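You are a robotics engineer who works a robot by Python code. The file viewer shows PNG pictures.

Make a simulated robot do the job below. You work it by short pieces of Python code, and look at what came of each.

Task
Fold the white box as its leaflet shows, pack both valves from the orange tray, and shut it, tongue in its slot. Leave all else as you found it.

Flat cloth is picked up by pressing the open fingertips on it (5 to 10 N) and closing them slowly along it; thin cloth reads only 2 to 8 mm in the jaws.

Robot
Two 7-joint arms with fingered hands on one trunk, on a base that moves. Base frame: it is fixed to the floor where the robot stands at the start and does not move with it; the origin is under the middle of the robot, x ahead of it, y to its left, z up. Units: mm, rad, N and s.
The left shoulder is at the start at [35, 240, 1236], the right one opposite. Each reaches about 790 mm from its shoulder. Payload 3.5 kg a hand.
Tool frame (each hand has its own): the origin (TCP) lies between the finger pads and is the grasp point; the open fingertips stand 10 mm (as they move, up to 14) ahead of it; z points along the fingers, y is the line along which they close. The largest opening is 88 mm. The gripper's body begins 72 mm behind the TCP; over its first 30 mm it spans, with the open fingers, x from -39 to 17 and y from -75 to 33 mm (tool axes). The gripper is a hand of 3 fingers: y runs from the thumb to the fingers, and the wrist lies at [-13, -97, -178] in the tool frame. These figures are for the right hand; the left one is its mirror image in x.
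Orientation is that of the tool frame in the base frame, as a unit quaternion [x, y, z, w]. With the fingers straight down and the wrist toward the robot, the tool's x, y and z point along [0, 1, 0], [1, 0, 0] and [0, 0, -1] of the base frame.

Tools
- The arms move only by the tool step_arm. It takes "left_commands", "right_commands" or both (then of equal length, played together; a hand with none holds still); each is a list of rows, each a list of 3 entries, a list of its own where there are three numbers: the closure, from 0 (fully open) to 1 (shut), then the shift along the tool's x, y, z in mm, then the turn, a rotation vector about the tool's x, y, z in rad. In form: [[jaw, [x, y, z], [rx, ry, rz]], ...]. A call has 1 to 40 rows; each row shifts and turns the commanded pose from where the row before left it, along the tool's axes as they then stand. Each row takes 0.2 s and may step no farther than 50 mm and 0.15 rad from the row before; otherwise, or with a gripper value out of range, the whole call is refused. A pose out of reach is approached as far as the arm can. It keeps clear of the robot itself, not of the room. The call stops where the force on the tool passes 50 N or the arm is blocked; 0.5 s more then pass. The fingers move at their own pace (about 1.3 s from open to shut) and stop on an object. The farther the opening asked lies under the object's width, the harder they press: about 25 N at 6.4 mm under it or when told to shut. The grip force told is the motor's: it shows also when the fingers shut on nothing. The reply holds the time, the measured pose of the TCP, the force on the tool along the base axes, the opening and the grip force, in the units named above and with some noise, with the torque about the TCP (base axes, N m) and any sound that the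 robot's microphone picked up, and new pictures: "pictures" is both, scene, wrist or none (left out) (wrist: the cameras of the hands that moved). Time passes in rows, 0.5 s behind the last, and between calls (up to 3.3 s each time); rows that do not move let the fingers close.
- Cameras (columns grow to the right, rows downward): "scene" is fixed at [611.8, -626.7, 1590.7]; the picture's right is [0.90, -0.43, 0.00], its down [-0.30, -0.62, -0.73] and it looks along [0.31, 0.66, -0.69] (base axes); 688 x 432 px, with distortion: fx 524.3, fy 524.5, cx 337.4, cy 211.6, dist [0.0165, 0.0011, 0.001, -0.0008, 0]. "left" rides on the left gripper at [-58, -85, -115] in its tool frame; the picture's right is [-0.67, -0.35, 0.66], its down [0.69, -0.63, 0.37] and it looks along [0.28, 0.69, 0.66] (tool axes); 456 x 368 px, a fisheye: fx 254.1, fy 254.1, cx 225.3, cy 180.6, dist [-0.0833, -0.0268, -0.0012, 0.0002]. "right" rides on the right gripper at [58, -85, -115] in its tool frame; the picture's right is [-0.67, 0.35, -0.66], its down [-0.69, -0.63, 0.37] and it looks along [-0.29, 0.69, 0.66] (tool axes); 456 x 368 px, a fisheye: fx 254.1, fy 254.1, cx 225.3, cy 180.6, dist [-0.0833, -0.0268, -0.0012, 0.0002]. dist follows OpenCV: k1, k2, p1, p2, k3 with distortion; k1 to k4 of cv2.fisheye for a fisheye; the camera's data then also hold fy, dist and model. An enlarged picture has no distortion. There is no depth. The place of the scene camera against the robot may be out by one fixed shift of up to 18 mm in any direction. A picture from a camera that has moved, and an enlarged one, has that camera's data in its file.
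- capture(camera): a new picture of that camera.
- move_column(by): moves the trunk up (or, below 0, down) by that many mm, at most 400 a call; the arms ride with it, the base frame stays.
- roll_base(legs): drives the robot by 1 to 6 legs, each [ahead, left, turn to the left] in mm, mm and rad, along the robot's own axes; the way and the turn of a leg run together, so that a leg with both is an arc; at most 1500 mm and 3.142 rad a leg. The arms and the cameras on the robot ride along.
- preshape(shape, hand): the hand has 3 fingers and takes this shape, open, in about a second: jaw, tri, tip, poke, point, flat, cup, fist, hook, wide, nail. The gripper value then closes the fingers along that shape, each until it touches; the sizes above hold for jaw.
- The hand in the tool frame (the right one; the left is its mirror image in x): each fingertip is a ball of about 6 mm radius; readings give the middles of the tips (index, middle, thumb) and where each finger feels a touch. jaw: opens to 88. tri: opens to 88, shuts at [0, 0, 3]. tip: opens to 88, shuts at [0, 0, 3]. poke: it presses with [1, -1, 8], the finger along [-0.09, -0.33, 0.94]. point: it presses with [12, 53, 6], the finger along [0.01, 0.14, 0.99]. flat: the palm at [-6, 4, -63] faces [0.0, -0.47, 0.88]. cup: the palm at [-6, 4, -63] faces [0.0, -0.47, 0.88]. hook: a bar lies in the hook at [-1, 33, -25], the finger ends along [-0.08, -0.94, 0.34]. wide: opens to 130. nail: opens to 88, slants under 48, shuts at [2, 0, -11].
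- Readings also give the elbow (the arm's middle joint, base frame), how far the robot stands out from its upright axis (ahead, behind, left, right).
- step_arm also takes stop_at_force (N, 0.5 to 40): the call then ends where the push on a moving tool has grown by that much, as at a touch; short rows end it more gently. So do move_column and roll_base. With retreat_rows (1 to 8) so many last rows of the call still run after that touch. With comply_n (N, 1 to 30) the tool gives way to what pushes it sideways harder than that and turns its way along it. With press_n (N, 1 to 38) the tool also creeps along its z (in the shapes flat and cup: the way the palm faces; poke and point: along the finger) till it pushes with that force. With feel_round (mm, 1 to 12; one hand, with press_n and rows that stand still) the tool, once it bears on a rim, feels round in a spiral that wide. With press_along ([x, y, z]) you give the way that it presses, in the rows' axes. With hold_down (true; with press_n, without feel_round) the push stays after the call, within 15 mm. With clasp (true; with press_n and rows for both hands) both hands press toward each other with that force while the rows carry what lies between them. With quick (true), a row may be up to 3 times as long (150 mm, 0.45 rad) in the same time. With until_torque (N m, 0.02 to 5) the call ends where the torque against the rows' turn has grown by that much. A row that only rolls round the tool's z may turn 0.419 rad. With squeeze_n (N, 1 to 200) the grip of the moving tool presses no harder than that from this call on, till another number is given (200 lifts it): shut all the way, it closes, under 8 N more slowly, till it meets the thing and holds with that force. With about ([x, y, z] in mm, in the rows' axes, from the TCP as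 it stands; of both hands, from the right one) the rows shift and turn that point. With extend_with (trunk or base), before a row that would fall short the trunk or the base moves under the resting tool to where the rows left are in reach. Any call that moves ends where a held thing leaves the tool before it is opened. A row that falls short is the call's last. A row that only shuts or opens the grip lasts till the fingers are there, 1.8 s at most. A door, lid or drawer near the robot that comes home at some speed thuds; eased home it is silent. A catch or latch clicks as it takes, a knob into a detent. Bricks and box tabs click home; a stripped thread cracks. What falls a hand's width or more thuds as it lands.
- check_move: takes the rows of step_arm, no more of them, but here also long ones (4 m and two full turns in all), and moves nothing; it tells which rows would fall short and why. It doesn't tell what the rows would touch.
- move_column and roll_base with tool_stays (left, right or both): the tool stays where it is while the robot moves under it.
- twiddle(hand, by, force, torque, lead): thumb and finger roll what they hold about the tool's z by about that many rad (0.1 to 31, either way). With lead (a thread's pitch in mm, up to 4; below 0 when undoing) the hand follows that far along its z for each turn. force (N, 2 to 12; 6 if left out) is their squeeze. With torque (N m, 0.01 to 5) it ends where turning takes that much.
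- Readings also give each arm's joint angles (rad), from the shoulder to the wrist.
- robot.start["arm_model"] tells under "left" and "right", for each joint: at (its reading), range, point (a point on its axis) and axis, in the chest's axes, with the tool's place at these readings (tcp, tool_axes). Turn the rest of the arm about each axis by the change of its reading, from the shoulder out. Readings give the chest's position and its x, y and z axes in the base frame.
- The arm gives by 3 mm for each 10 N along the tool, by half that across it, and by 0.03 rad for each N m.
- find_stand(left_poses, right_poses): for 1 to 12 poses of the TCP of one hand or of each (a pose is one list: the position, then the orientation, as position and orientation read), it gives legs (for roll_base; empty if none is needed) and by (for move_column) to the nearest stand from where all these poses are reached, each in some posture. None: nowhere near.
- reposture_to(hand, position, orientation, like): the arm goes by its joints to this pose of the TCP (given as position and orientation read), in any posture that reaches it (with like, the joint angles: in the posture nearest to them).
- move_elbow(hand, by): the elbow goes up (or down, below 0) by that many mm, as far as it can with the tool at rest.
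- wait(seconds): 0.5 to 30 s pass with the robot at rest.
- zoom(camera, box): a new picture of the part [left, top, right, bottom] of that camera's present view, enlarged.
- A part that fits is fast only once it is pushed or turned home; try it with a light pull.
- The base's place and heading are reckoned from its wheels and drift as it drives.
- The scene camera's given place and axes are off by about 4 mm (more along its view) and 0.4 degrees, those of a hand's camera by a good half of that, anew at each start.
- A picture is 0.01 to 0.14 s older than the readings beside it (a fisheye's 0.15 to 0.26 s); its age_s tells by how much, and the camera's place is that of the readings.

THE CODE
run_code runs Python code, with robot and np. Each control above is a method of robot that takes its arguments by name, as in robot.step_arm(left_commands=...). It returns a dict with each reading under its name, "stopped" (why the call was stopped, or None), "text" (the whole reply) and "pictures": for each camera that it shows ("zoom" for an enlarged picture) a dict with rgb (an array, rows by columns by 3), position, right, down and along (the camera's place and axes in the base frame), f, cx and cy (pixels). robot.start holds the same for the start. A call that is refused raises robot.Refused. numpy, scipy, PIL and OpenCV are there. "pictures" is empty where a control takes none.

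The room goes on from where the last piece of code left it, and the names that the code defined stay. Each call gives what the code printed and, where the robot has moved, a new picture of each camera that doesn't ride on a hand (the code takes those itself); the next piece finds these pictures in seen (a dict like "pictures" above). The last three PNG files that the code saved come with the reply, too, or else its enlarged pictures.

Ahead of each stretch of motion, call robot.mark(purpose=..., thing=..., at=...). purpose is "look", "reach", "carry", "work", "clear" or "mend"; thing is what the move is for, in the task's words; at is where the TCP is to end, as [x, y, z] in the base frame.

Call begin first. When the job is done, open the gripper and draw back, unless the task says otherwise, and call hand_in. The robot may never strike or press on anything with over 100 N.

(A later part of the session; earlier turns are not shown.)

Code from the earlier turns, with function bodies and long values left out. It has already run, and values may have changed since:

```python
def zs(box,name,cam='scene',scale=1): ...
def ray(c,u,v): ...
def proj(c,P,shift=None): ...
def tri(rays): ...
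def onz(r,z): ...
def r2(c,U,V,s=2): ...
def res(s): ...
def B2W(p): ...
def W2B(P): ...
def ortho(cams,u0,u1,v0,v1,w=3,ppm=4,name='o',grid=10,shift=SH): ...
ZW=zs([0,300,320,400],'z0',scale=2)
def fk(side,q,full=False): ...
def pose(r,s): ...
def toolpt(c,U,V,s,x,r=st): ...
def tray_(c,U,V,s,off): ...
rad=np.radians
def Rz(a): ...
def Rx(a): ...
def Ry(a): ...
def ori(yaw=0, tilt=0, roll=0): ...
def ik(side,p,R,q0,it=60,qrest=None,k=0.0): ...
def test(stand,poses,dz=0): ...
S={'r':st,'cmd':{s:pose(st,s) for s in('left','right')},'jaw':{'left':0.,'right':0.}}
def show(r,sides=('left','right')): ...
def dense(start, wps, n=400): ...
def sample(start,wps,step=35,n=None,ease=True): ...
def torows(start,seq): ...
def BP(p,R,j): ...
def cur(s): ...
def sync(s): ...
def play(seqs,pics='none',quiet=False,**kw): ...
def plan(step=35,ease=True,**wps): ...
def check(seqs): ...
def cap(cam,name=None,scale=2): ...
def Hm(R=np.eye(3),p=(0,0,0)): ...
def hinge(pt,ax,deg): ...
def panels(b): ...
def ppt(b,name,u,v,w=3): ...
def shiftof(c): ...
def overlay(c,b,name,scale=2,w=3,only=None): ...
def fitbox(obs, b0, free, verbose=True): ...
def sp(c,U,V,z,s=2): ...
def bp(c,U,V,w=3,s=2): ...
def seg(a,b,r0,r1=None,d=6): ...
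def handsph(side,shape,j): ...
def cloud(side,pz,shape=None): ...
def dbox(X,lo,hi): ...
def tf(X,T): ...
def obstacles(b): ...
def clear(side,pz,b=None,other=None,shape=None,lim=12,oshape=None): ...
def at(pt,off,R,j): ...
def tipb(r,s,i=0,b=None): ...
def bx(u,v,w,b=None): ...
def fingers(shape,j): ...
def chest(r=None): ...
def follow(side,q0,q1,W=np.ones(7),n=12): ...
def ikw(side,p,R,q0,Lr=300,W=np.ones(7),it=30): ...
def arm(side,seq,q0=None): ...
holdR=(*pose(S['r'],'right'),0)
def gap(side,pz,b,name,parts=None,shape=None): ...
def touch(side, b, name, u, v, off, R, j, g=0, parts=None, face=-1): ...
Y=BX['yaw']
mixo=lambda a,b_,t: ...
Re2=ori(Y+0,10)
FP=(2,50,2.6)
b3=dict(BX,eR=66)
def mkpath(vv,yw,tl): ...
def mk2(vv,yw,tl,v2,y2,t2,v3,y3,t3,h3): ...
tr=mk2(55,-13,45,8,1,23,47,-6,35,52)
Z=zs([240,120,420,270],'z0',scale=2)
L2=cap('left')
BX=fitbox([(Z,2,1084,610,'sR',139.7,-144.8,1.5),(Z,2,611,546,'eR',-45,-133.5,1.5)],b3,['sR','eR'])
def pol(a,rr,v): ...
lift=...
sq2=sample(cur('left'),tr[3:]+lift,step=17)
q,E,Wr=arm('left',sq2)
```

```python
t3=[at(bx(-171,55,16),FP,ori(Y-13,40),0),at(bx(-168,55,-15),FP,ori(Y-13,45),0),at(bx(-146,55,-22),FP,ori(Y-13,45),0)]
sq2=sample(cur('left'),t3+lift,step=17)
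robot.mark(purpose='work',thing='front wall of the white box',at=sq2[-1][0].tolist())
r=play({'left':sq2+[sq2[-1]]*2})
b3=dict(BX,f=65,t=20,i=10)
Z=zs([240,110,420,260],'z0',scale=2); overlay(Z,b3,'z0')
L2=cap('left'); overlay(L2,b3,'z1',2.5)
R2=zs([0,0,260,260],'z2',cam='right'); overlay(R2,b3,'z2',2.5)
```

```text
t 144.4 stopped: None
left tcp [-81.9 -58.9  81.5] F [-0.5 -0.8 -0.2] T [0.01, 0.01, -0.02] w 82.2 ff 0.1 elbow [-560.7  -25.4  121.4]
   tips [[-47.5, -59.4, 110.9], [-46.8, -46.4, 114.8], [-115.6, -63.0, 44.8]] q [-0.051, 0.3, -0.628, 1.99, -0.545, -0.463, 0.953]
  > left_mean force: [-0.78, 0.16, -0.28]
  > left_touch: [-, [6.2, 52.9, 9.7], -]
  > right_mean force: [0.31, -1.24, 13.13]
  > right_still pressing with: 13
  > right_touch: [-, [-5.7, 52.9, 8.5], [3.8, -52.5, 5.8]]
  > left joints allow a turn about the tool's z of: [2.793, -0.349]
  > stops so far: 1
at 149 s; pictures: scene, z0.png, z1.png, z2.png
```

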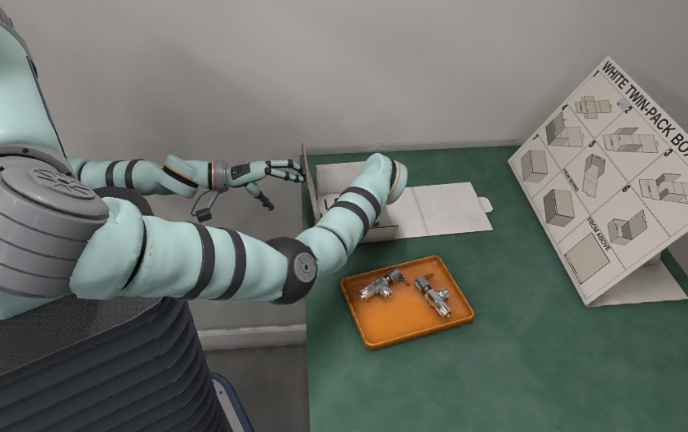

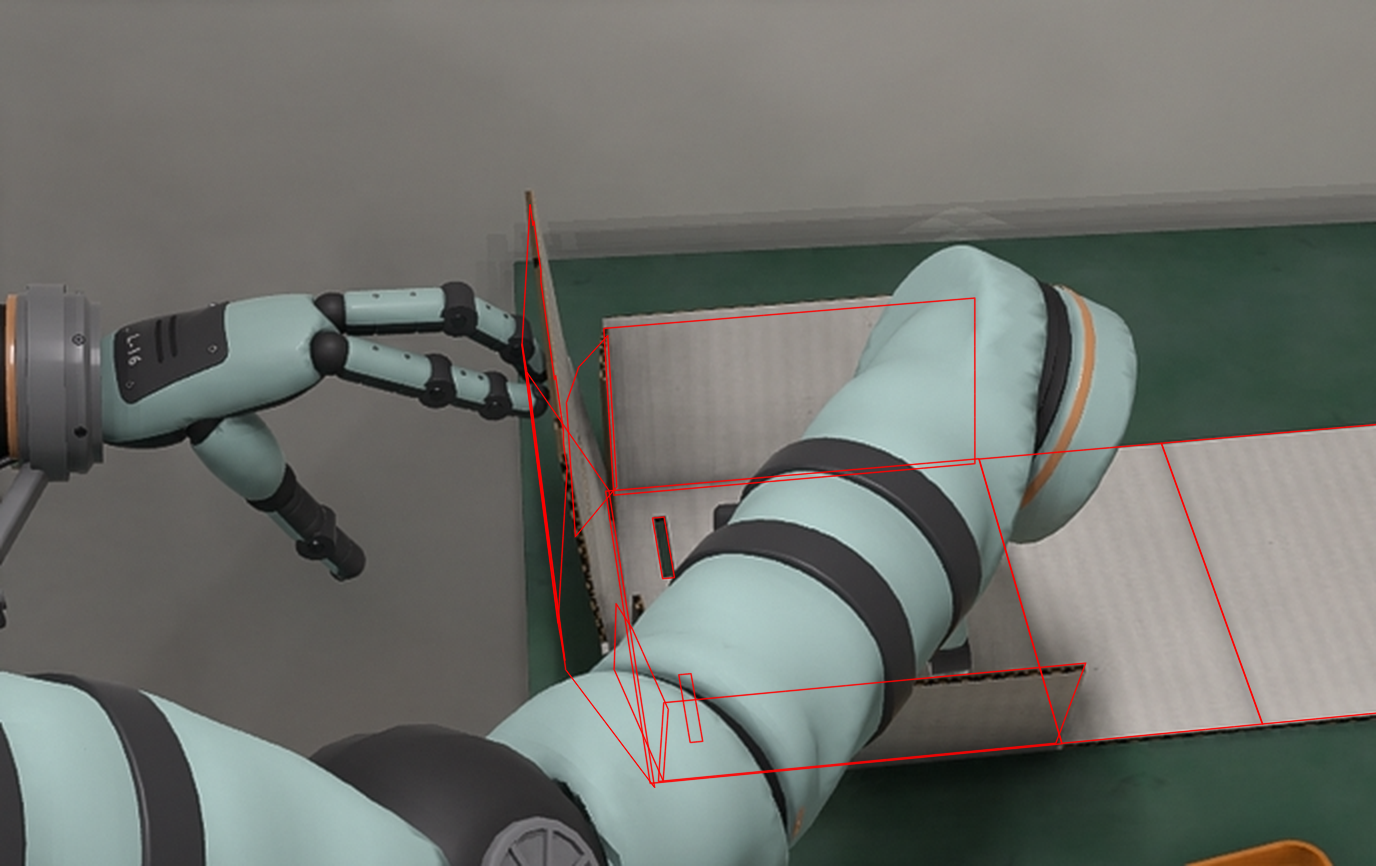

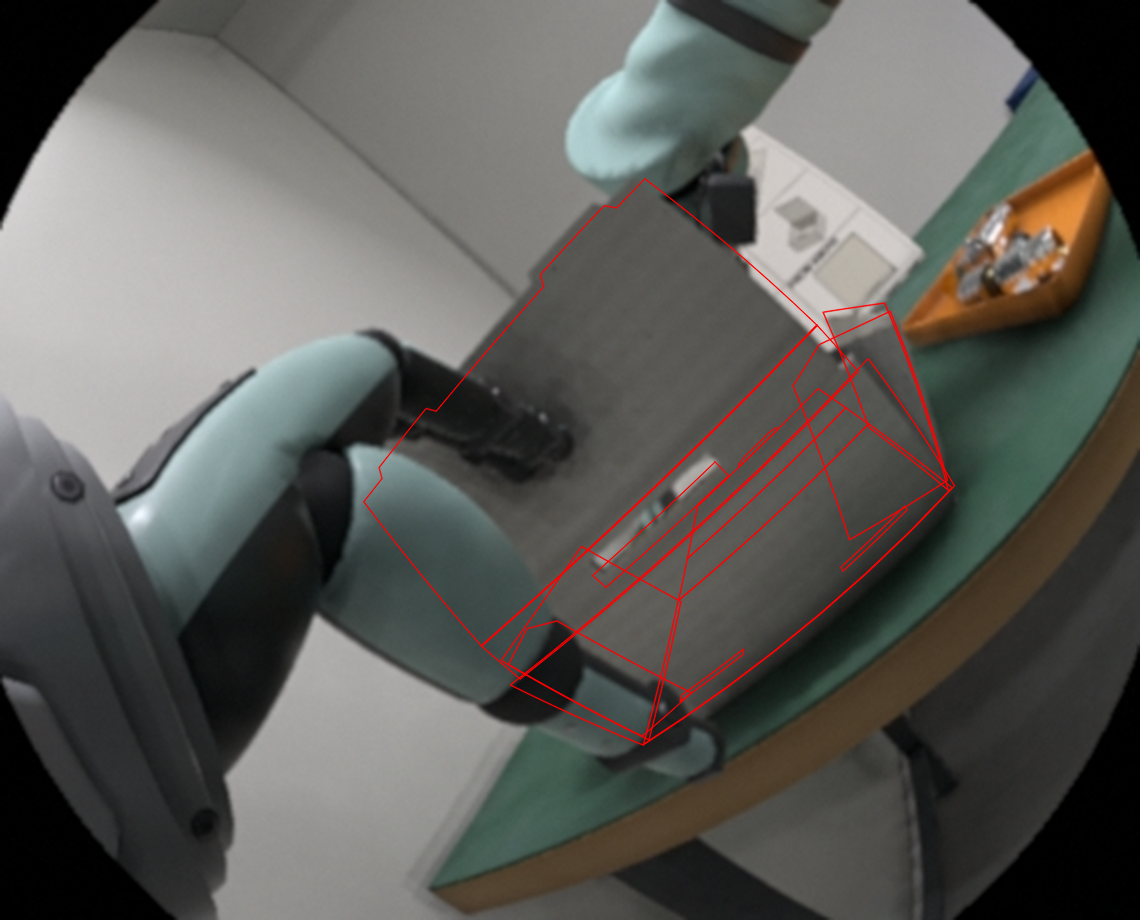

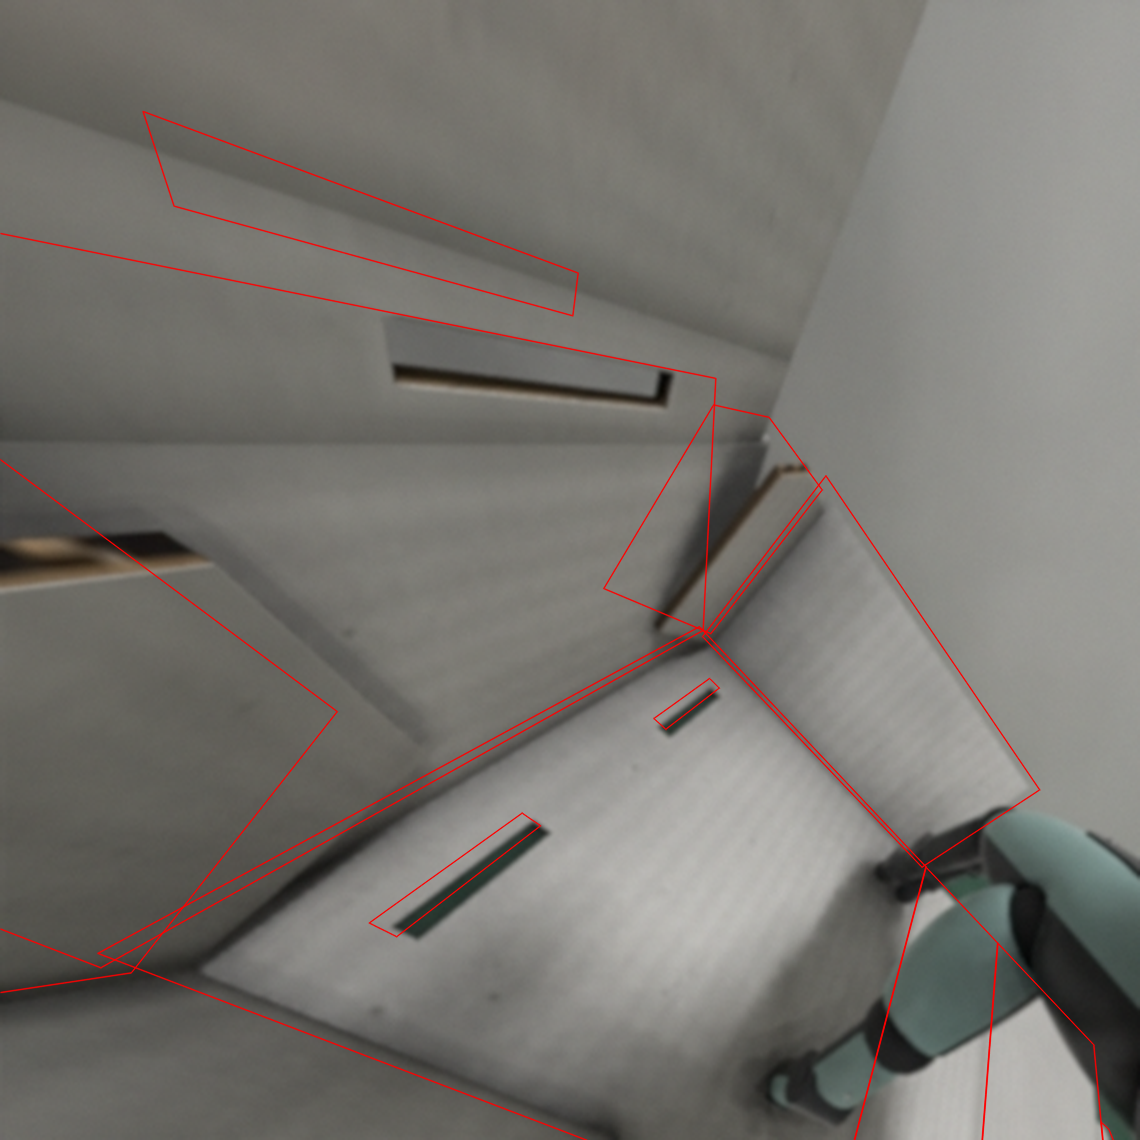

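```python
b3=fitbox([(Z,2,530,192,'i',-152,70.2,1.5),(L2,2.5,633,178,'i',-152,-70.2,0),(L2,2.5,655,510,'t',-78.3,0,0)],dict(BX,f=78,t=3,i=0),['f','t'])
r=S['r']; p,R=pose(r,'right'); th=np.array(r['right_fingertips'][2]); thW=p+R@th
def leanR(d):
    Rn=R@Rx(-d); return (thW-Rn@th,Rn,0)
for d in(0,8,12,16):
    print(d,[round(gap('right',leanR(d),dict(BX,f=90,t=t_,i=i_),'i'),0) for t_,i_ in((20,0),(35,0),(50,5),(65,20),(80,10),(80,50))],clear('right',leanR(d),dict(BX,sR=90),lim=8))
arm('right',[leanR(d) for d in(4,8,12)])
```

```text
{'u': -17.9, 'v': -61.02, 'yaw': 5.25, 'sR': 68.8, 'sL': 73.54, 'eL': 65, 'eR': 74.05, 'f': 74.06, 't': 13.53, 'i': 0} res [0.9 2.6 0.8]
0 [np.float64(-1.0), np.float64(-8.0), np.float64(5.0), np.float64(5.0), np.float64(5.0), np.float64(30.0)] thumb-base:-1 index-base:0 middle-base:1 thumb-table:2 index-table:3 middle-table:4 middle-b:7
8 [np.float64(13.0), np.float64(8.0), np.float64(7.0), np.float64(4.0), np.float64(5.0), np.float64(30.0)] thumb-base:-1 thumb-table:2
12 [np.float64(20.0), np.float64(16.0), np.float64(7.0), np.float64(4.0), np.float64(4.0), np.float64(29.0)] thumb-base:-2 thumb-table:1
16 [np.float64(27.0), np.float64(24.0), np.float64(10.0), np.float64(3.0), np.float64(4.0), np.float64(29.0)] thumb-base:-2 thumb-table:1
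right elbow max v -397 min w 208 end [ -74.3 -416.4  207.9] wrist max v -162 end [  93.2 -185.7  171.6] err 0 q [0.77, 0.23, -0.51, 1.0, 1.31, -0.91, -0.57]
at 149 s; pictures: none, as the robot has not moved
```

```python
def leanR(d,e):
    Rn=R@Rx(-d)@Ry(e); return (thW-Rn@th,Rn,0)
print([round(gap('right',leanR(11,5),dict(BX,f=90,t=t_,i=i_),'i'),0) for t_,i_ in((20,0),(35,0),(50,5),(65,20),(80,10),(80,50))])
S['cmd']['right']=(p,R)
sq=[leanR(11*k/6,5*k/6) for k in range(1,7)]; sq+=[sq[-1]]*2
robot.mark(purpose='work',thing='white box (hold the base down)',at=sq[-1][0].tolist())
r=play({'right':sq},press_n=13,hold_down=True)
holdR=(*pose(r,'right'),0)
def FPj(j): return (2,50-44*j,2.6)
wp=[at(bx(-14,7,128),FPj(0),ori(Y+2,44),0),at(bx(10,5,134),FPj(0),ori(Y+1,41),0),at(bx(32,4,126),FPj(0),ori(Y,37),0),at(bx(50,3,109),FPj(0.03),ori(Y,31),0.03)]
sq=sample(cur('left'),wp,step=11); print([clear('left',c,None,holdR) for c in sq[-3:]]); arm('left',sq)
robot.mark(purpose='work',thing='inner wall of the white box',at=sq[-1][0].tolist())
r=play({'left':sq+[sq[-1]]*2},stop_at_force=6)
b3=dict(BX,f=90,t=50,i=15,eL=92,eR=92)
Z=zs([240,110,420,260],'z0',scale=2); overlay(Z,b3,'z0')
L2=cap('left'); overlay(L2,b3,'z1',2.5)
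R2=zs([0,0,260,260],'z2',cam='right',scale=2.5)
```

```text
[np.float64(24.0), np.float64(17.0), np.float64(16.0), np.float64(10.0), np.float64(10.0), np.float64(32.0)]
t 151.4 stopped: None
right tcp [ 97.1 -51.3  20. ] F [ 0.8  1.3 15.4] T [-0.8, 0.05, 0.05] w 77.9 ff 0.2 elbow [ -64.6 -403.8  220.4]
   tips [[92.7, -2.6, 26.9], [107.3, -0.8, 25.3], [95.2, -97.2, 11.4]] q [0.82, 0.216, -0.482, 0.915, 1.396, -1.011, -0.557]
  > left_mean force: [0.06, 0.11, 0.2]
  > left_touch: [-, [6.1, 52.1, 9.4], -]
  > right_mean force: [0.94, -0.43, 15.44]
  > right_still pressing with: 13
  > right_touch: [-, -, [4.3, -51.1, 5.5]]
  > right joints allow a turn about the tool's z of: [1.571, -0.349]
  > stops so far: 1
['index-o.palm:49', 'index-o.palm:45', 'index-o.palm:44']
left elbow max v 26 min w 122 end [-454.9   26.2  140.2] wrist max v -63 end [-186.   -62.8  188.7] err 0 q [0.33, 0.31, -0.7, 1.85, 0.06, -0.91, 0.88]
t 156.1 stopped: None
left tcp [-12.4 -57.7  85.7] F [-1.1  0.4  2.1] T [0.02, -0.11, 0.04] w 80.6 ff 0.1 elbow [-453.4   24.5  136.7]
   tips [[28.3, -59.2, 105.1], [30.6, -44.2, 108.7], [-53.9, -61.7, 59.8]] q [0.326, 0.309, -0.693, 1.866, 0.049, -0.92, 0.878]
  > left_mean force: [-0.6, 0.62, 2.75]
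  > left_touch: [-, [6.4, 50.9, 10.3], -]
  > right_mean force: [-0.93, -0.04, 13.63]
  > right_still pressing with: 13
  > right_touch: [-, -, [3.9, -51.7, 7.5]]
  > left joints allow a turn about the tool's z of: [3.316, -0.524]
  > stops so far: 1
at 161 s; pictures: scene, z0.png, z1.png, z2.png
```

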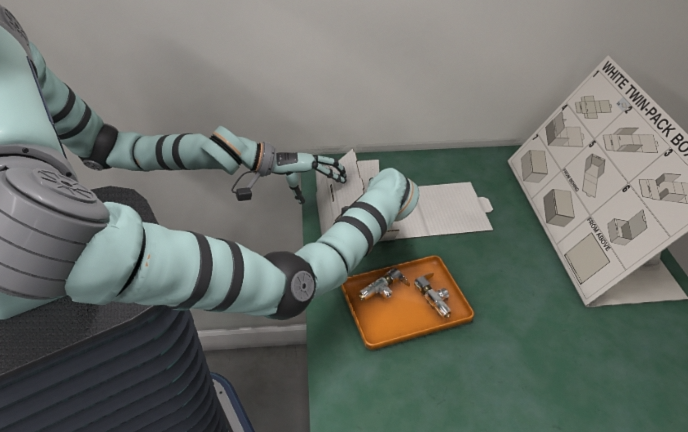

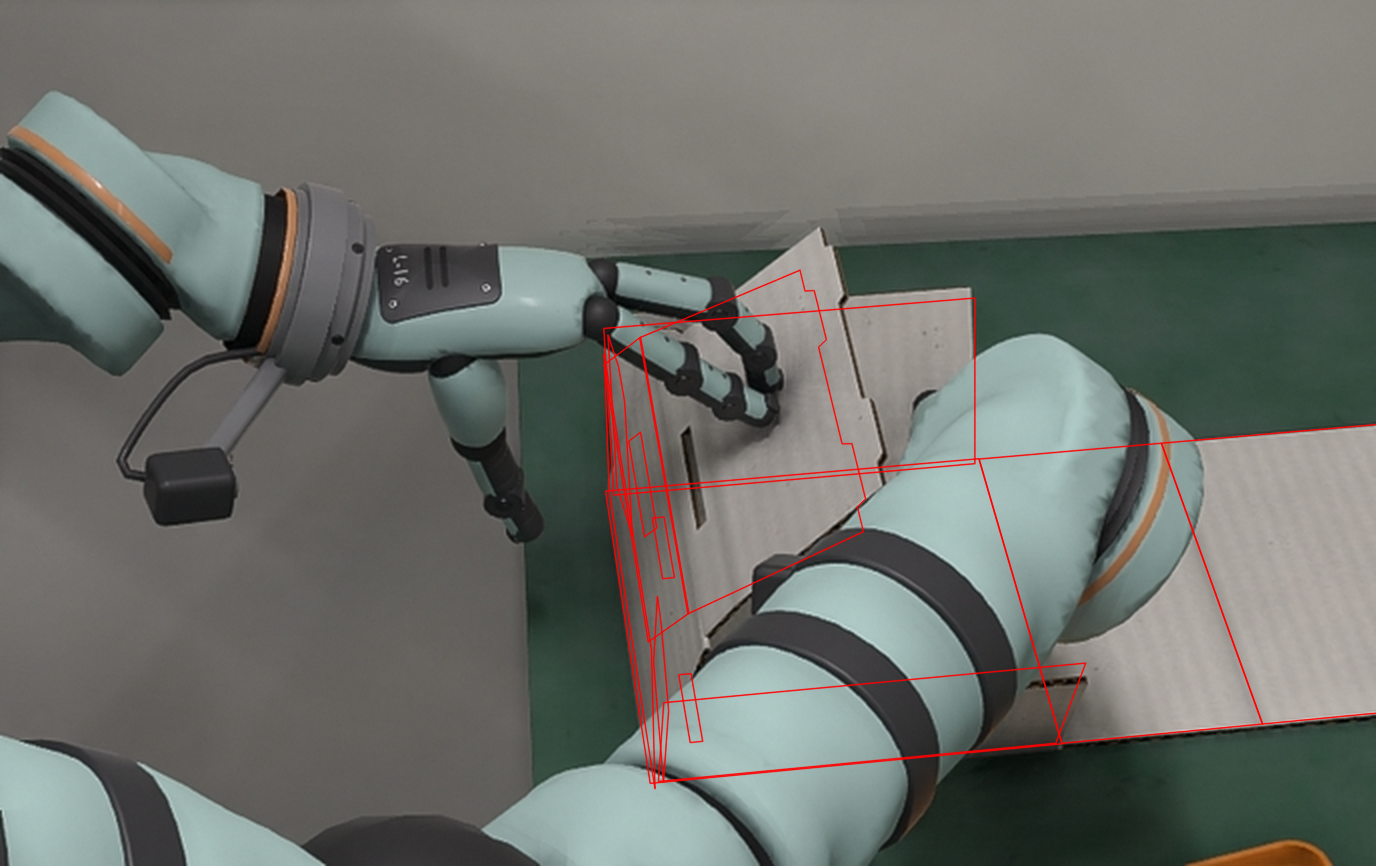

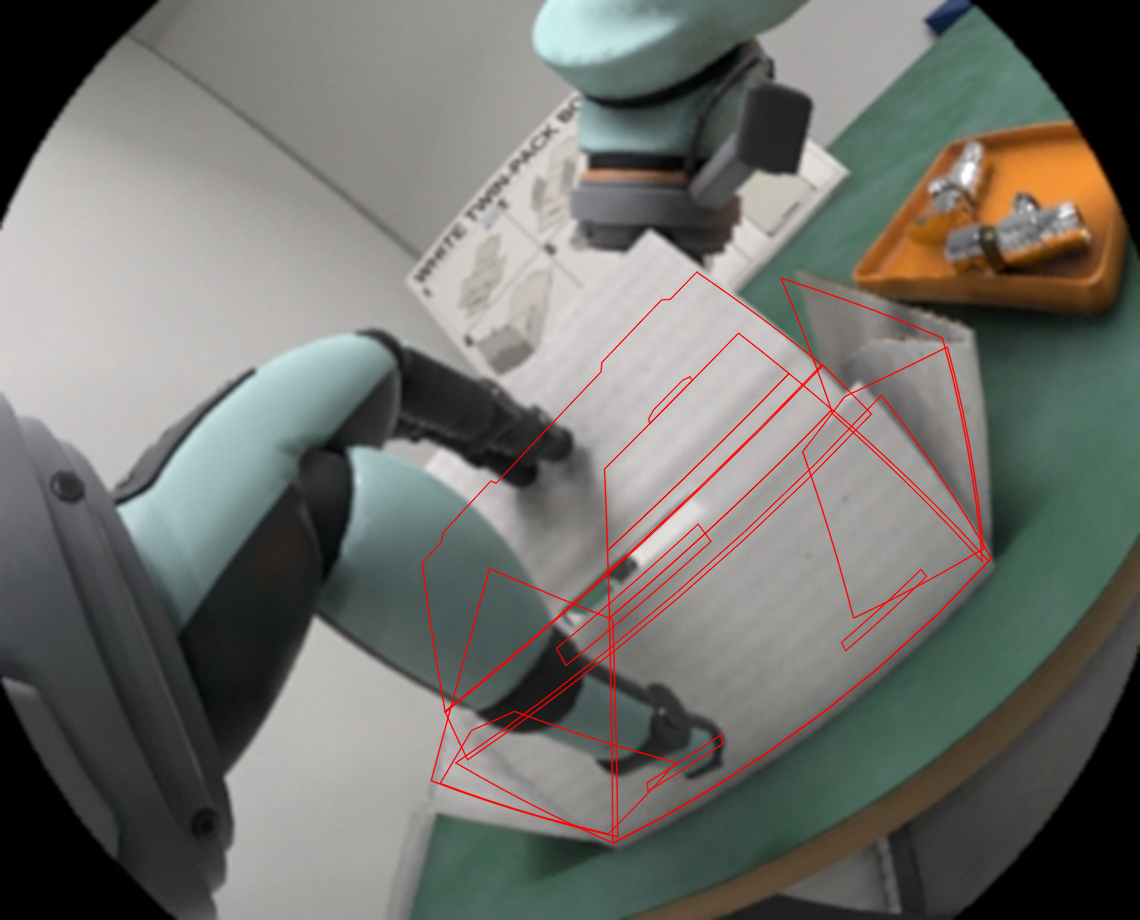

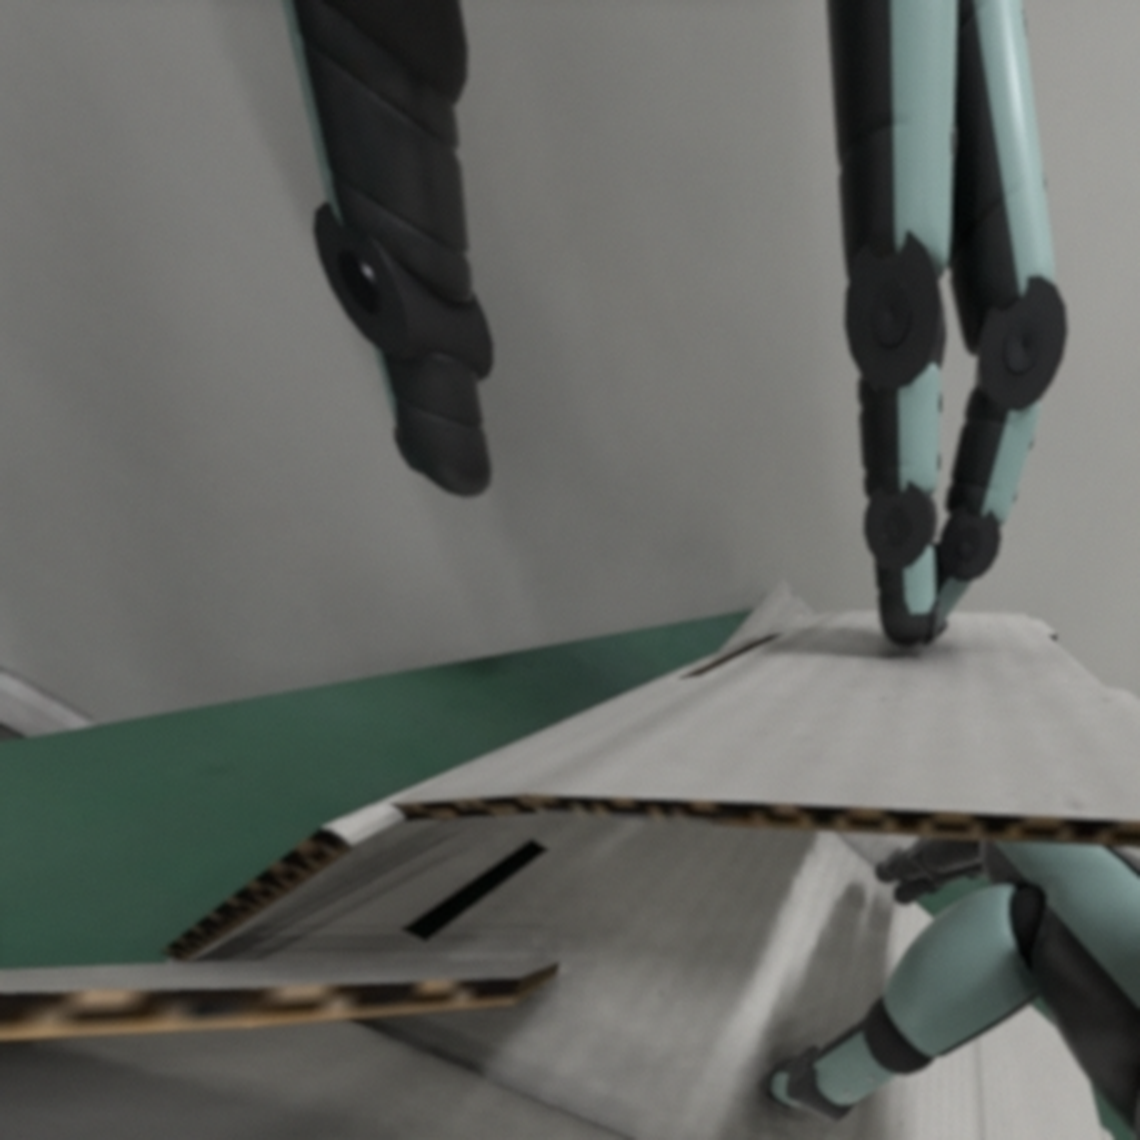

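```python
ob=[(Z,2,693,477,'t',-78.3,0,0),(Z,2,820,228,'i',-152,70.2,0),(L2,2.5,650,229,'i',-152,-70.2,0),(L2,2.5,636,560,'t',-78.3,0,0),(L2,2.5,858,382,'f',-70.2,-77.8,0),(Z,2,1086,680,'sR',139.7,-144.8,1.5),(L2,2.5,974,326,'sR',0,-144.8,1.5),(Z,2,971,289,'sL',139.7,144.8,1.5),(L2,2.5,992,566,'base',-3,-77.8,0),(L2,2.5,612,848,'base',-3,77.8,0)]
b3=fitbox(ob,dict(BX,f=105,t=35,i=15),['f','t','i','sR','sL','u','v'])
overlay(L2,b3,'z1',2.5,only=['f','t','i','sR','sL'],w=0)
wp=[at(bx(58,3,99),FPj(0.1),ori(Y,27),0.1),at(bx(62,3,87),FPj(0.22),ori(Y,23),0.22)]
sq=sample(cur('left'),wp,n=7); print([clear('left',c,dict(BX,f=90,t=55,i=35,eL=90,eR=90),holdR) for c in sq[-2:]]); arm('left',sq)
```

```text
{'u': -18.44, 'v': -61.07, 'yaw': 5.25, 'sR': 63.21, 'sL': 68.13, 'eL': 65, 'eR': 74.05, 'f': 110.06, 't': 15.71, 'i': 11.1} res [1.4 0.8 1.  2.4 0.3 1.9 2.2 1.1 1.2 1.2]
['middle-i:2 index-i:2 thumb-f:3 thumb-t:6 middle-o.palm:31', 'middle-i:0 index-i:0 thumb-f:1 thumb-t:5 middle-o.palm:31']
left elbow max v 29 min w 140 end [-422.    29.4  150.2] wrist max v -60 end [-153.3  -59.7  199.5] err 0 q [0.44, 0.28, -0.69, 1.76, 0.24, -1.05, 0.86]
at 161 s; pictures: z1.png
```

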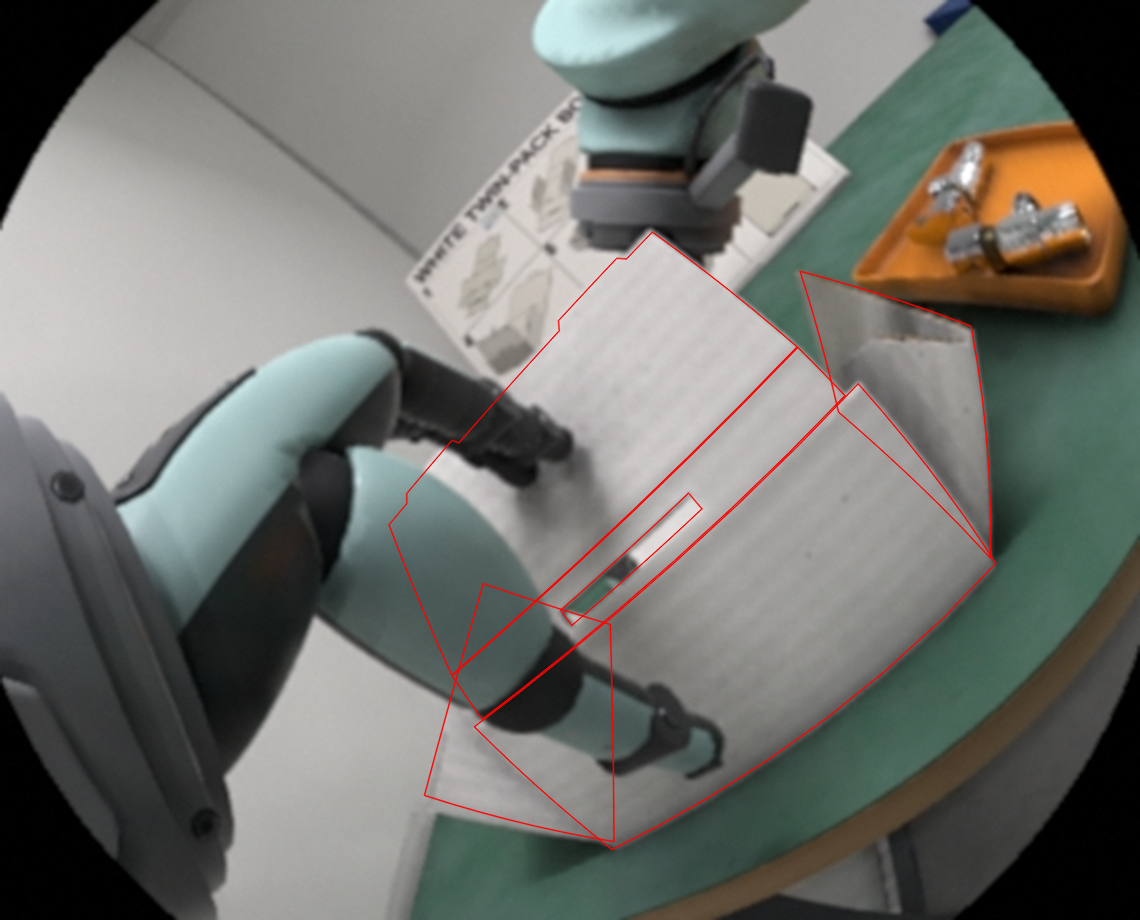

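```python
wp=[at(bx(30,4,126),FP,ori(Y,33),0),at(bx(0,5,133),FP,ori(Y,35),0),at(pol(72,127,8),FP,ori(Y-1,36),0),at(pol(52,130,12),FP,ori(Y-3,36),0)]
sq=sample(cur('left'),wp,step=20); print([clear('left',c,None,holdR) for c in sq[-4:]]); arm('left',sq); check({'left':sq})
robot.mark(purpose='mend',thing='front wall of the white box',at=sq[-1][0].tolist())
r=play({'left':sq})
b3=dict(BX,f=56,t=3,i=0,sR=68,sL=70,eL=75,eR=75)
Z=zs([240,110,420,260],'z0',scale=2); overlay(Z,b3,'z0')
L2=cap('left'); overlay(L2,b3,'z1',2.5)
R2=zs([0,0,260,260],'z2',cam='right'); overlay(R2,b3,'z2',2.5)
```

```text
['', '', '', 'flange-column:11']
left elbow max v 30 min w 133 end [-600.8   30.   148. ] wrist max v -55 end [-326.7  -54.8  163.6] err 0 q [-0.07, 0.55, -0.7, 2.19, -0.19, -0.67, 0.89]
every row is in reach
left fingertips at the last pose, as now bent (base frame): [[843.0, 136.0, 921.0], [849.0, 148.0, 923.0], [771.0, 169.0, 867.0]]
t 165.3 stopped: None
left tcp [-145.3  -61.2   75.7] F [-0.3  0.6  0.4] T [-0.01, -0.04, -0.03] w 82.6 ff 0.0 elbow [-603.5   25.   144.8]
   tips [[-104.2, -64.5, 102.8], [-103.4, -50.3, 102.7], [-186.1, -63.6, 45.4]] q [-0.082, 0.539, -0.696, 2.204, -0.194, -0.677, 0.878]
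  > right_still pressing with: 13
  > right_touch: [-, -, [3.8, -52.4, 5.4]]
  > left joints allow a turn about the tool's z of: [2.618, -0.698]
  > stops so far: 1
at 170 s; pictures: scene, z0.png, z1.png, z2.png
```

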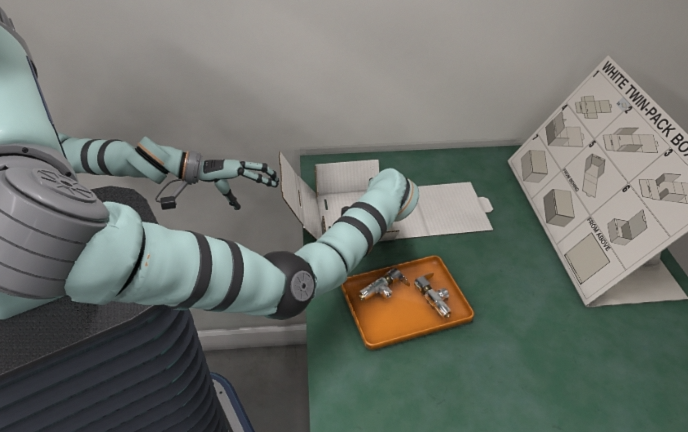

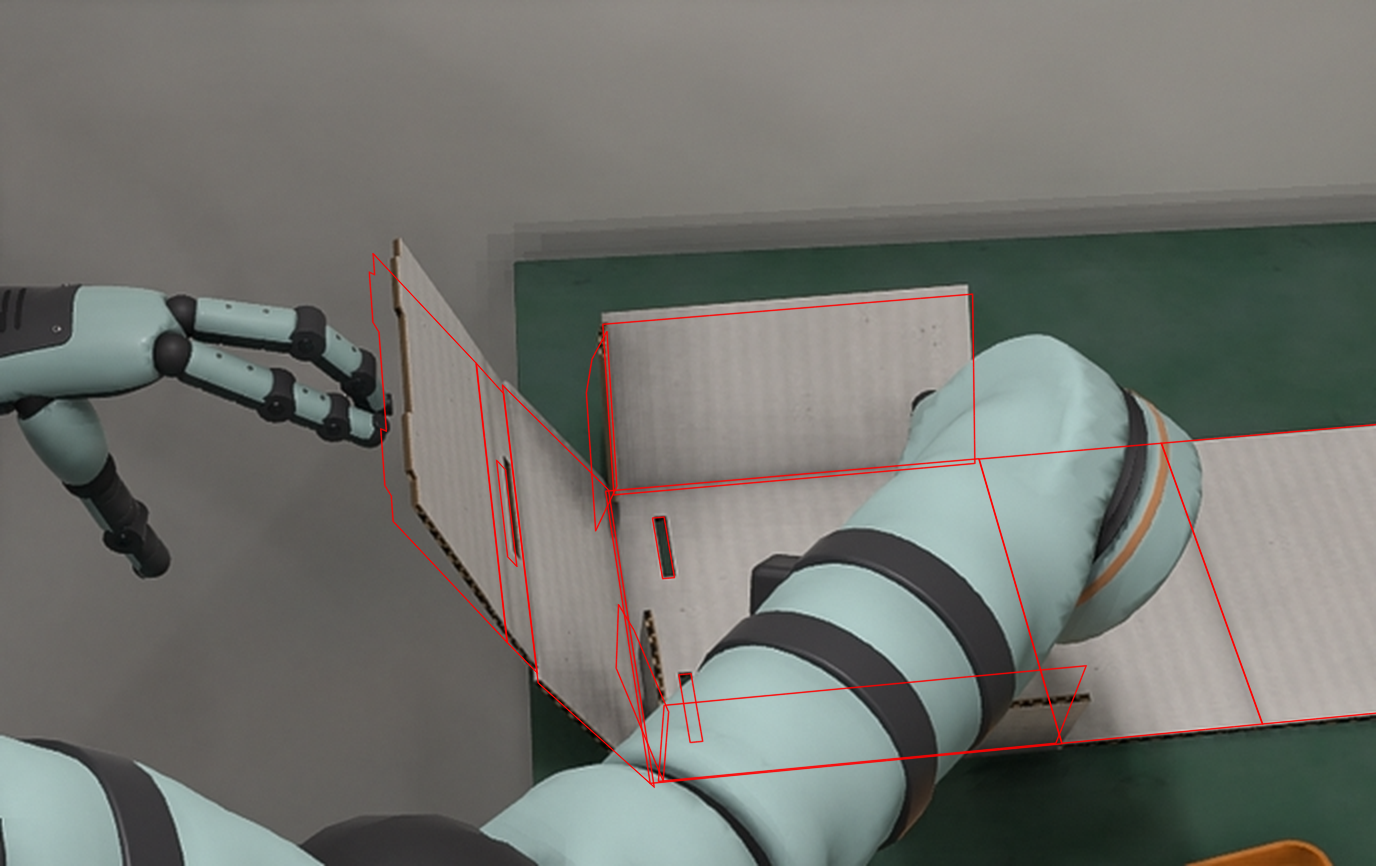

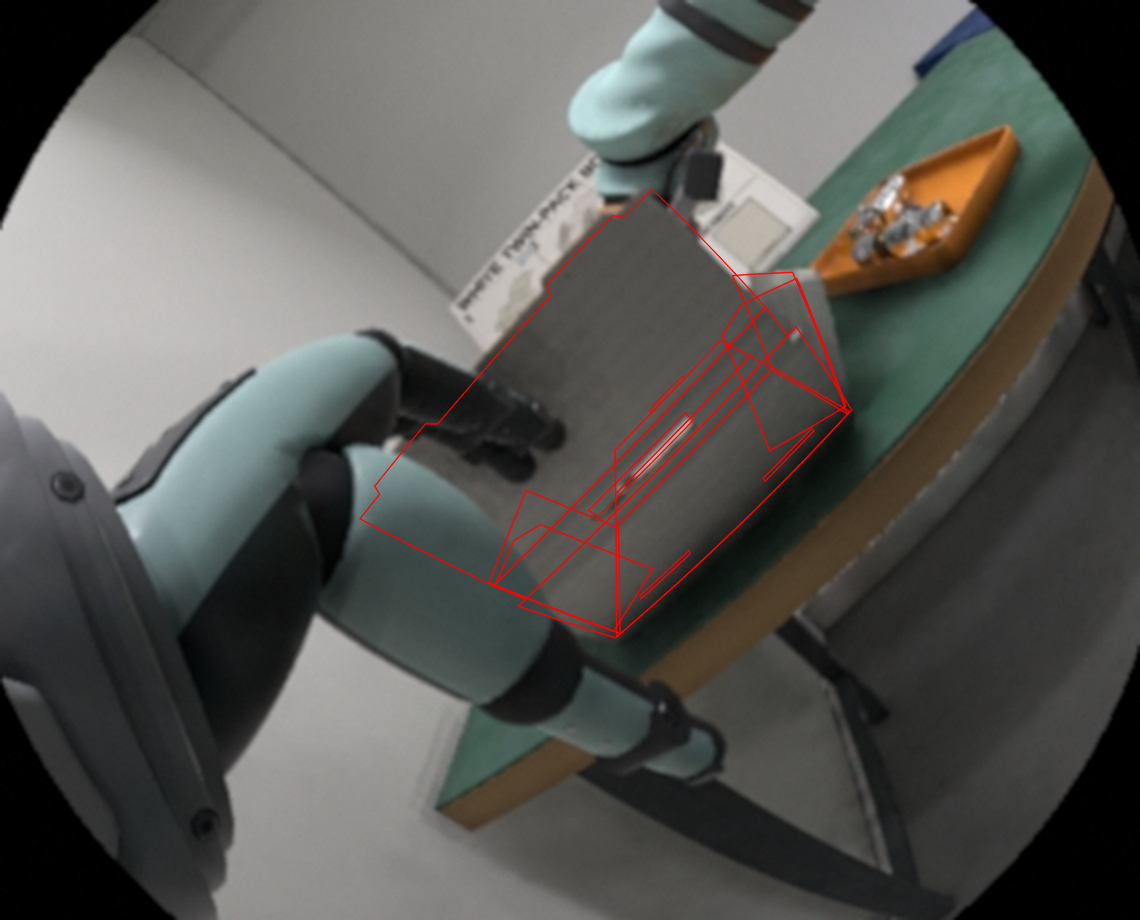

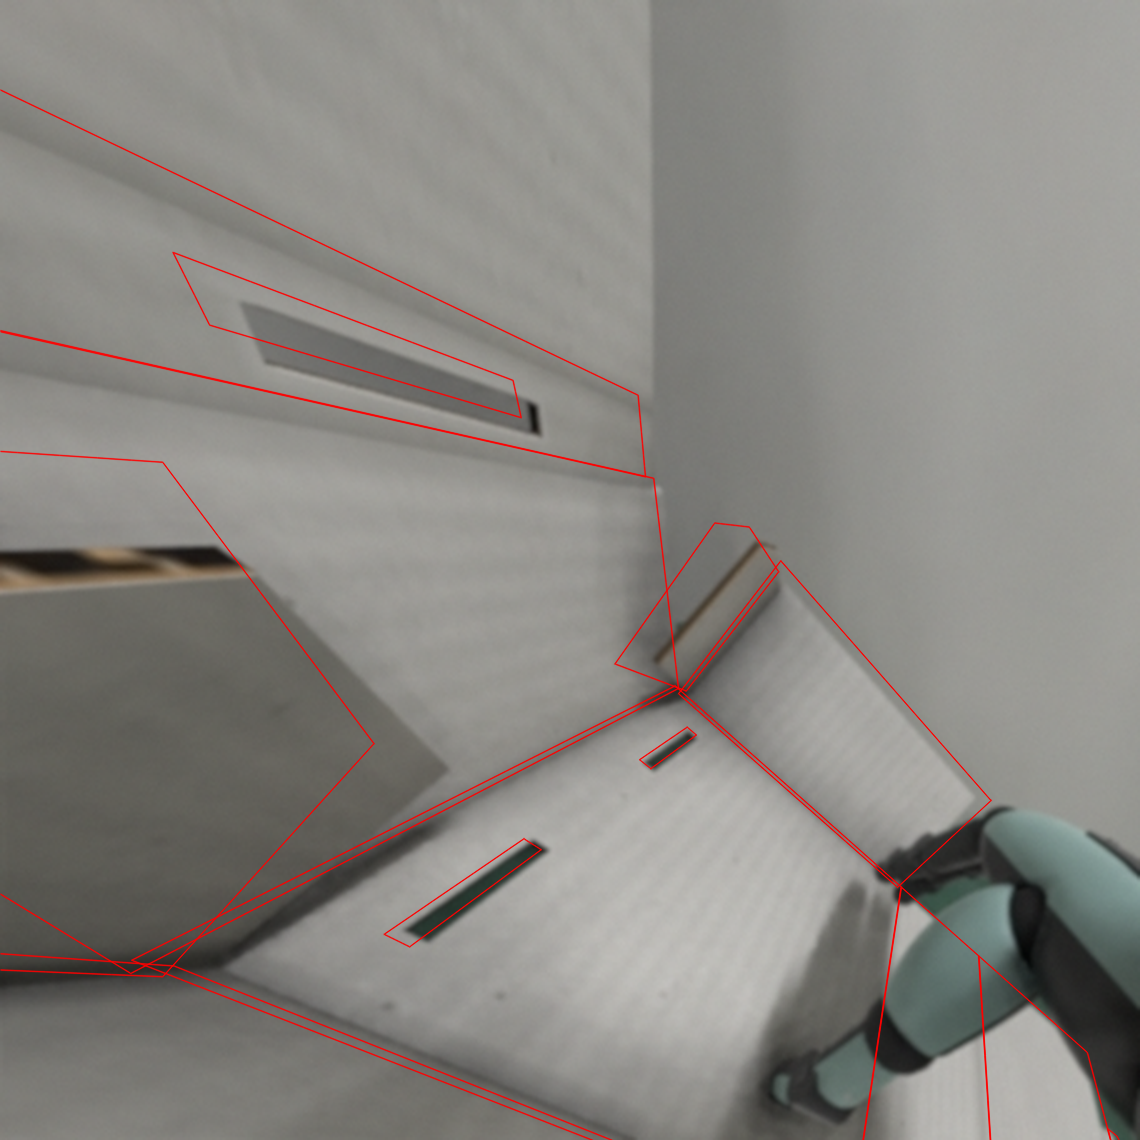

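```python
ob=[(Z,2,511,510,'t',-78.3,0,3),(Z,2,401,239,'i',-152,70.2,3),(L2,2.5,655,455,'t',-78.3,0,0),(Z,2,1089,697,'sR',139.7,-144.8,1.5),(L2,2.5,813,270,'sR',0,-144.8,1.5),(Z,2,968,287,'sL',139.7,144.8,1.5),(Z,2,602,314,'sL',0,144.8,1.5),(Z,2,664,547,'base',15.2,42.1,3),(Z,2,539,680,'f',-70.2,-77.8,1.5),(Z,2,647,612,'eR',-45,-133.5,1.5)]
BX=fitbox(ob,dict(b3,eL=88,eR=88),['f','t','sR','sL','u','v','eR'])
print('skirting top/wall',bp(ZW,1315,478,-820),bp(ZW,1315,415,-820+97),bp(ZW,1315,395,-820+97),bp(ZW,110,556,-820),bp(ZW,160,487,-820+97),bp(ZW,160,470,-820+97))
TTAB=Hm(Rz(2.0),(-58.6,0,0))
_ob=obstacles
def obstacles(b):
    o=_ob(b); o['wall']=(TTAB,(-2000,180,-900),(900,400,900)); return o
Y=BX['yaw']
PU,PR=108,130   # pinch place on the right wall
def pinchR(b,tilt,j,d=0):
    return BP(ppt(b,'sR',PU,-PR-d,1.5),ori(b['yaw']+90,tilt),j)
g=pinchR(BX,90-BX['sR'],1)
wr=[BP(bx(114,-8,60),ori(Y+85,13),0.15),BP(bx(112,-50,102),ori(Y+88,20),0.45),BP(bx(109,-108,96),ori(Y+90,28),0.62),pinchR(BX,30,0.62,22),pinchR(BX,30,0.62,0)]
sqr=sample(cur('right'),wr,step=24); print([clear('right',c,BX,cur('left'),lim=9) for c in sqr]); qr,_,_=arm('right',sqr)
BW=dict(BX,u=-40,v=104.5,yaw=2.0,sR=90,sL=90)
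for tl in(15,22,28):
    gw=pinchR(BW,tl,1); print(tl,clear('right',gw,BW,lim=6)); arm('right',sample(g,[gw],step=20),qr)
    print(robot.check_move(right_commands=torows(cur('right'),sqr+sample(sqr[-1],[gw],step=40)))['text'].split('\n')[0])
def polb(b,a,rr,v): return ppt(b,'base',-3-rr*np.cos(rad(a)),v,1.5+rr*np.sin(rad(a)))
for yw in(15,22,30):
    l0=at(polb(BW,52,130,-5),FP,ori(2+yw,36),0); s1=sample(cur('left'),[l0],step=20); q,E,_=arm('left',s1)
    s2=sample(l0,[at(polb(BW,80,128,-5),FP,ori(2+yw,38),0),at(ppt(BW,'base',32,-5,126),FP,ori(2+yw*.8,35),0),at(ppt(BW,'base',62,-5,85),FPj(.22),ori(2+yw*.5,23),.22),BP(ppt(BW,'base',6,-5,42),ori(5,5),.75)],step=20); q,E,_=arm('left',s2,q); print(E[:,1].round(0))
```

```text
{'u': -17.5, 'v': -62.48, 'yaw': 5.25, 'sR': 61.6, 'sL': 59.27, 'eL': 88, 'eR': 88.08, 'f': 57.5, 't': 8.31, 'i': 0} res [1.1 0.6 5.2 1.3 3.  0.7 1.4 1.  1.7 0.6]
skirting top/wall [ -83.6  166.8 -820. ] [ -79.6  160.6 -723. ] [ -79.6  179.  -723. ] [-1023.    133.5  -820. ] [-946.4  130.8 -723. ] [-951.9  145.8 -723. ]
['thumb-base:6 thumb-table:9', '', '', '', '', '', '', '', '', '', '']
right elbow max v -404 min w 176 end [ -95.4 -504.9  175.9] wrist max v -181 end [ 127.8 -325.1  154.3] err 0 q [0.51, 0.39, -0.23, 1.22, 1.87, -1.18, -0.95]
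15 thumb-sR:-5 index-sR:-4 middle-sR:-4
right elbow max v -336 min w 178 end [ -77.2 -335.9  256.4] wrist max v -107 end [  88.1 -107.3  201.9] err 0 q [1.0, 0.05, -0.46, 0.65, 1.43, -0.92, -0.69]
every row is in reach
22 thumb-sR:-6 index-sR:-4 middle-sR:-4
right elbow max v -348 min w 178 end [ -83.  -347.6  239.9] wrist max v -124 end [  88.7 -124.1  183.8] err 0 q [0.93, 0.05, -0.39, 0.7, 1.51, -0.87, -0.85]
every row is in reach
28 thumb-sR:-6 middle-sR:-3 index-sR:-3
right elbow max v -353 min w 178 end [ -89.7 -352.8  229.3] wrist max v -137 end [  89.1 -136.7  166.7] err 0 q [0.89, 0.03, -0.32, 0.7, 1.61, -0.85, -1.03]
every row is in reach
left elbow max v 52 min w 149 end [-627.9   52.2  169.3] wrist max v 41 end [-340.9   41.   163.6] err 0 q [-0.13, 0.65, -0.41, 2.13, -0.14, -0.61, 0.99]
left elbow max v 154 min w 158 end [-426.7  154.2  247.6] wrist max v 103 end [-146.4  102.5  210.7] err 0 q [0.7, 0.75, -0.85, 1.57, 0.91, -0.96, 0.75]
[ 53.  56.  59.  63.  65.  75.  85.  95. 108. 118. 126. 133. 139. 144. 149. 152. 154. 154.]
left elbow max v 28 min w 148 end [-619.4   13.2  147.6] wrist max v 15 end [-332.5   14.9  163.6] err 0 q [-0.16, 0.5, -0.4, 2.14, -0.22, -0.73, 1.01]
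left elbow max v 139 min w 137 end [-430.9  139.4  227.3] wrist max v 103 end [-146.4  102.5  210.7] err 0 q [0.63, 0.68, -0.72, 1.57, 0.9, -1.03, 0.66]
[ 14.  16.  19.  22.  23.  34.  46.  57.  72.  85.  95. 105. 113. 120. 127. 133. 137. 139. 139.]
left elbow max v 27 min w 129 end [-603.6  -34.   129.3] wrist max v -14 end [-319.1  -13.5  163.6] err 0 q [-0.18, 0.33, -0.39, 2.14, -0.35, -0.84, 1.02]
left elbow max v 119 min w 120 end [-433.2  119.1  205.2] wrist max v 103 end [-146.4  102.5  210.7] err 0 q [0.56, 0.59, -0.58, 1.56, 0.89, -1.11, 0.57]
[-34. -32. -30. -28. -26. -15.  -1.  13.  29.  43.  56.  67.  78.  87.  96. 105. 111. 116. 118. 119.]
at 173 s; pictures: scene
```

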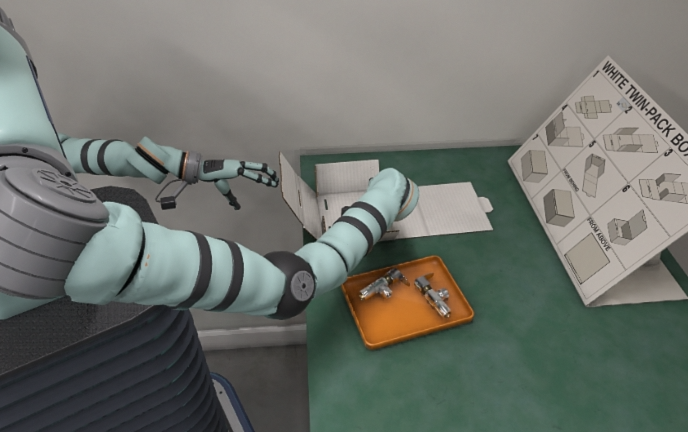

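```python
robot.mark(purpose='reach',thing='right side wall of the white box',at=wr[-1][0].tolist())
sync('right'); sqr=sample(cur('right'),wr,step=24)
r=play({'right':sqr})
Z=zs([280,140,420,260],'z0',scale=2); overlay(Z,BX,'z0')
R2=cap('right'); overlay(R2,BX,'z2',2.5)
```

```text
off right [ 3.  -0.5 -8.4] 1.2
t 176.4 stopped: None
right tcp [ 102.3 -154.6   40.2] F [-0.4  0.4 -0.3] T [-0.02, 0.0, -0.03] w 33.9 ff 0.0 elbow [ -96.4 -503.1  173.9]
   tips [[95.1, -135.0, 48.7], [109.2, -133.0, 49.0], [103.9, -172.5, 26.3]] q [0.503, 0.377, -0.22, 1.187, 1.909, -1.183, -1.009]
  > right joints allow a turn about the tool's z of: [1.571, -3.316]
  > stops so far: 1
at 176 s; pictures: scene, z0.png, z2.png
```

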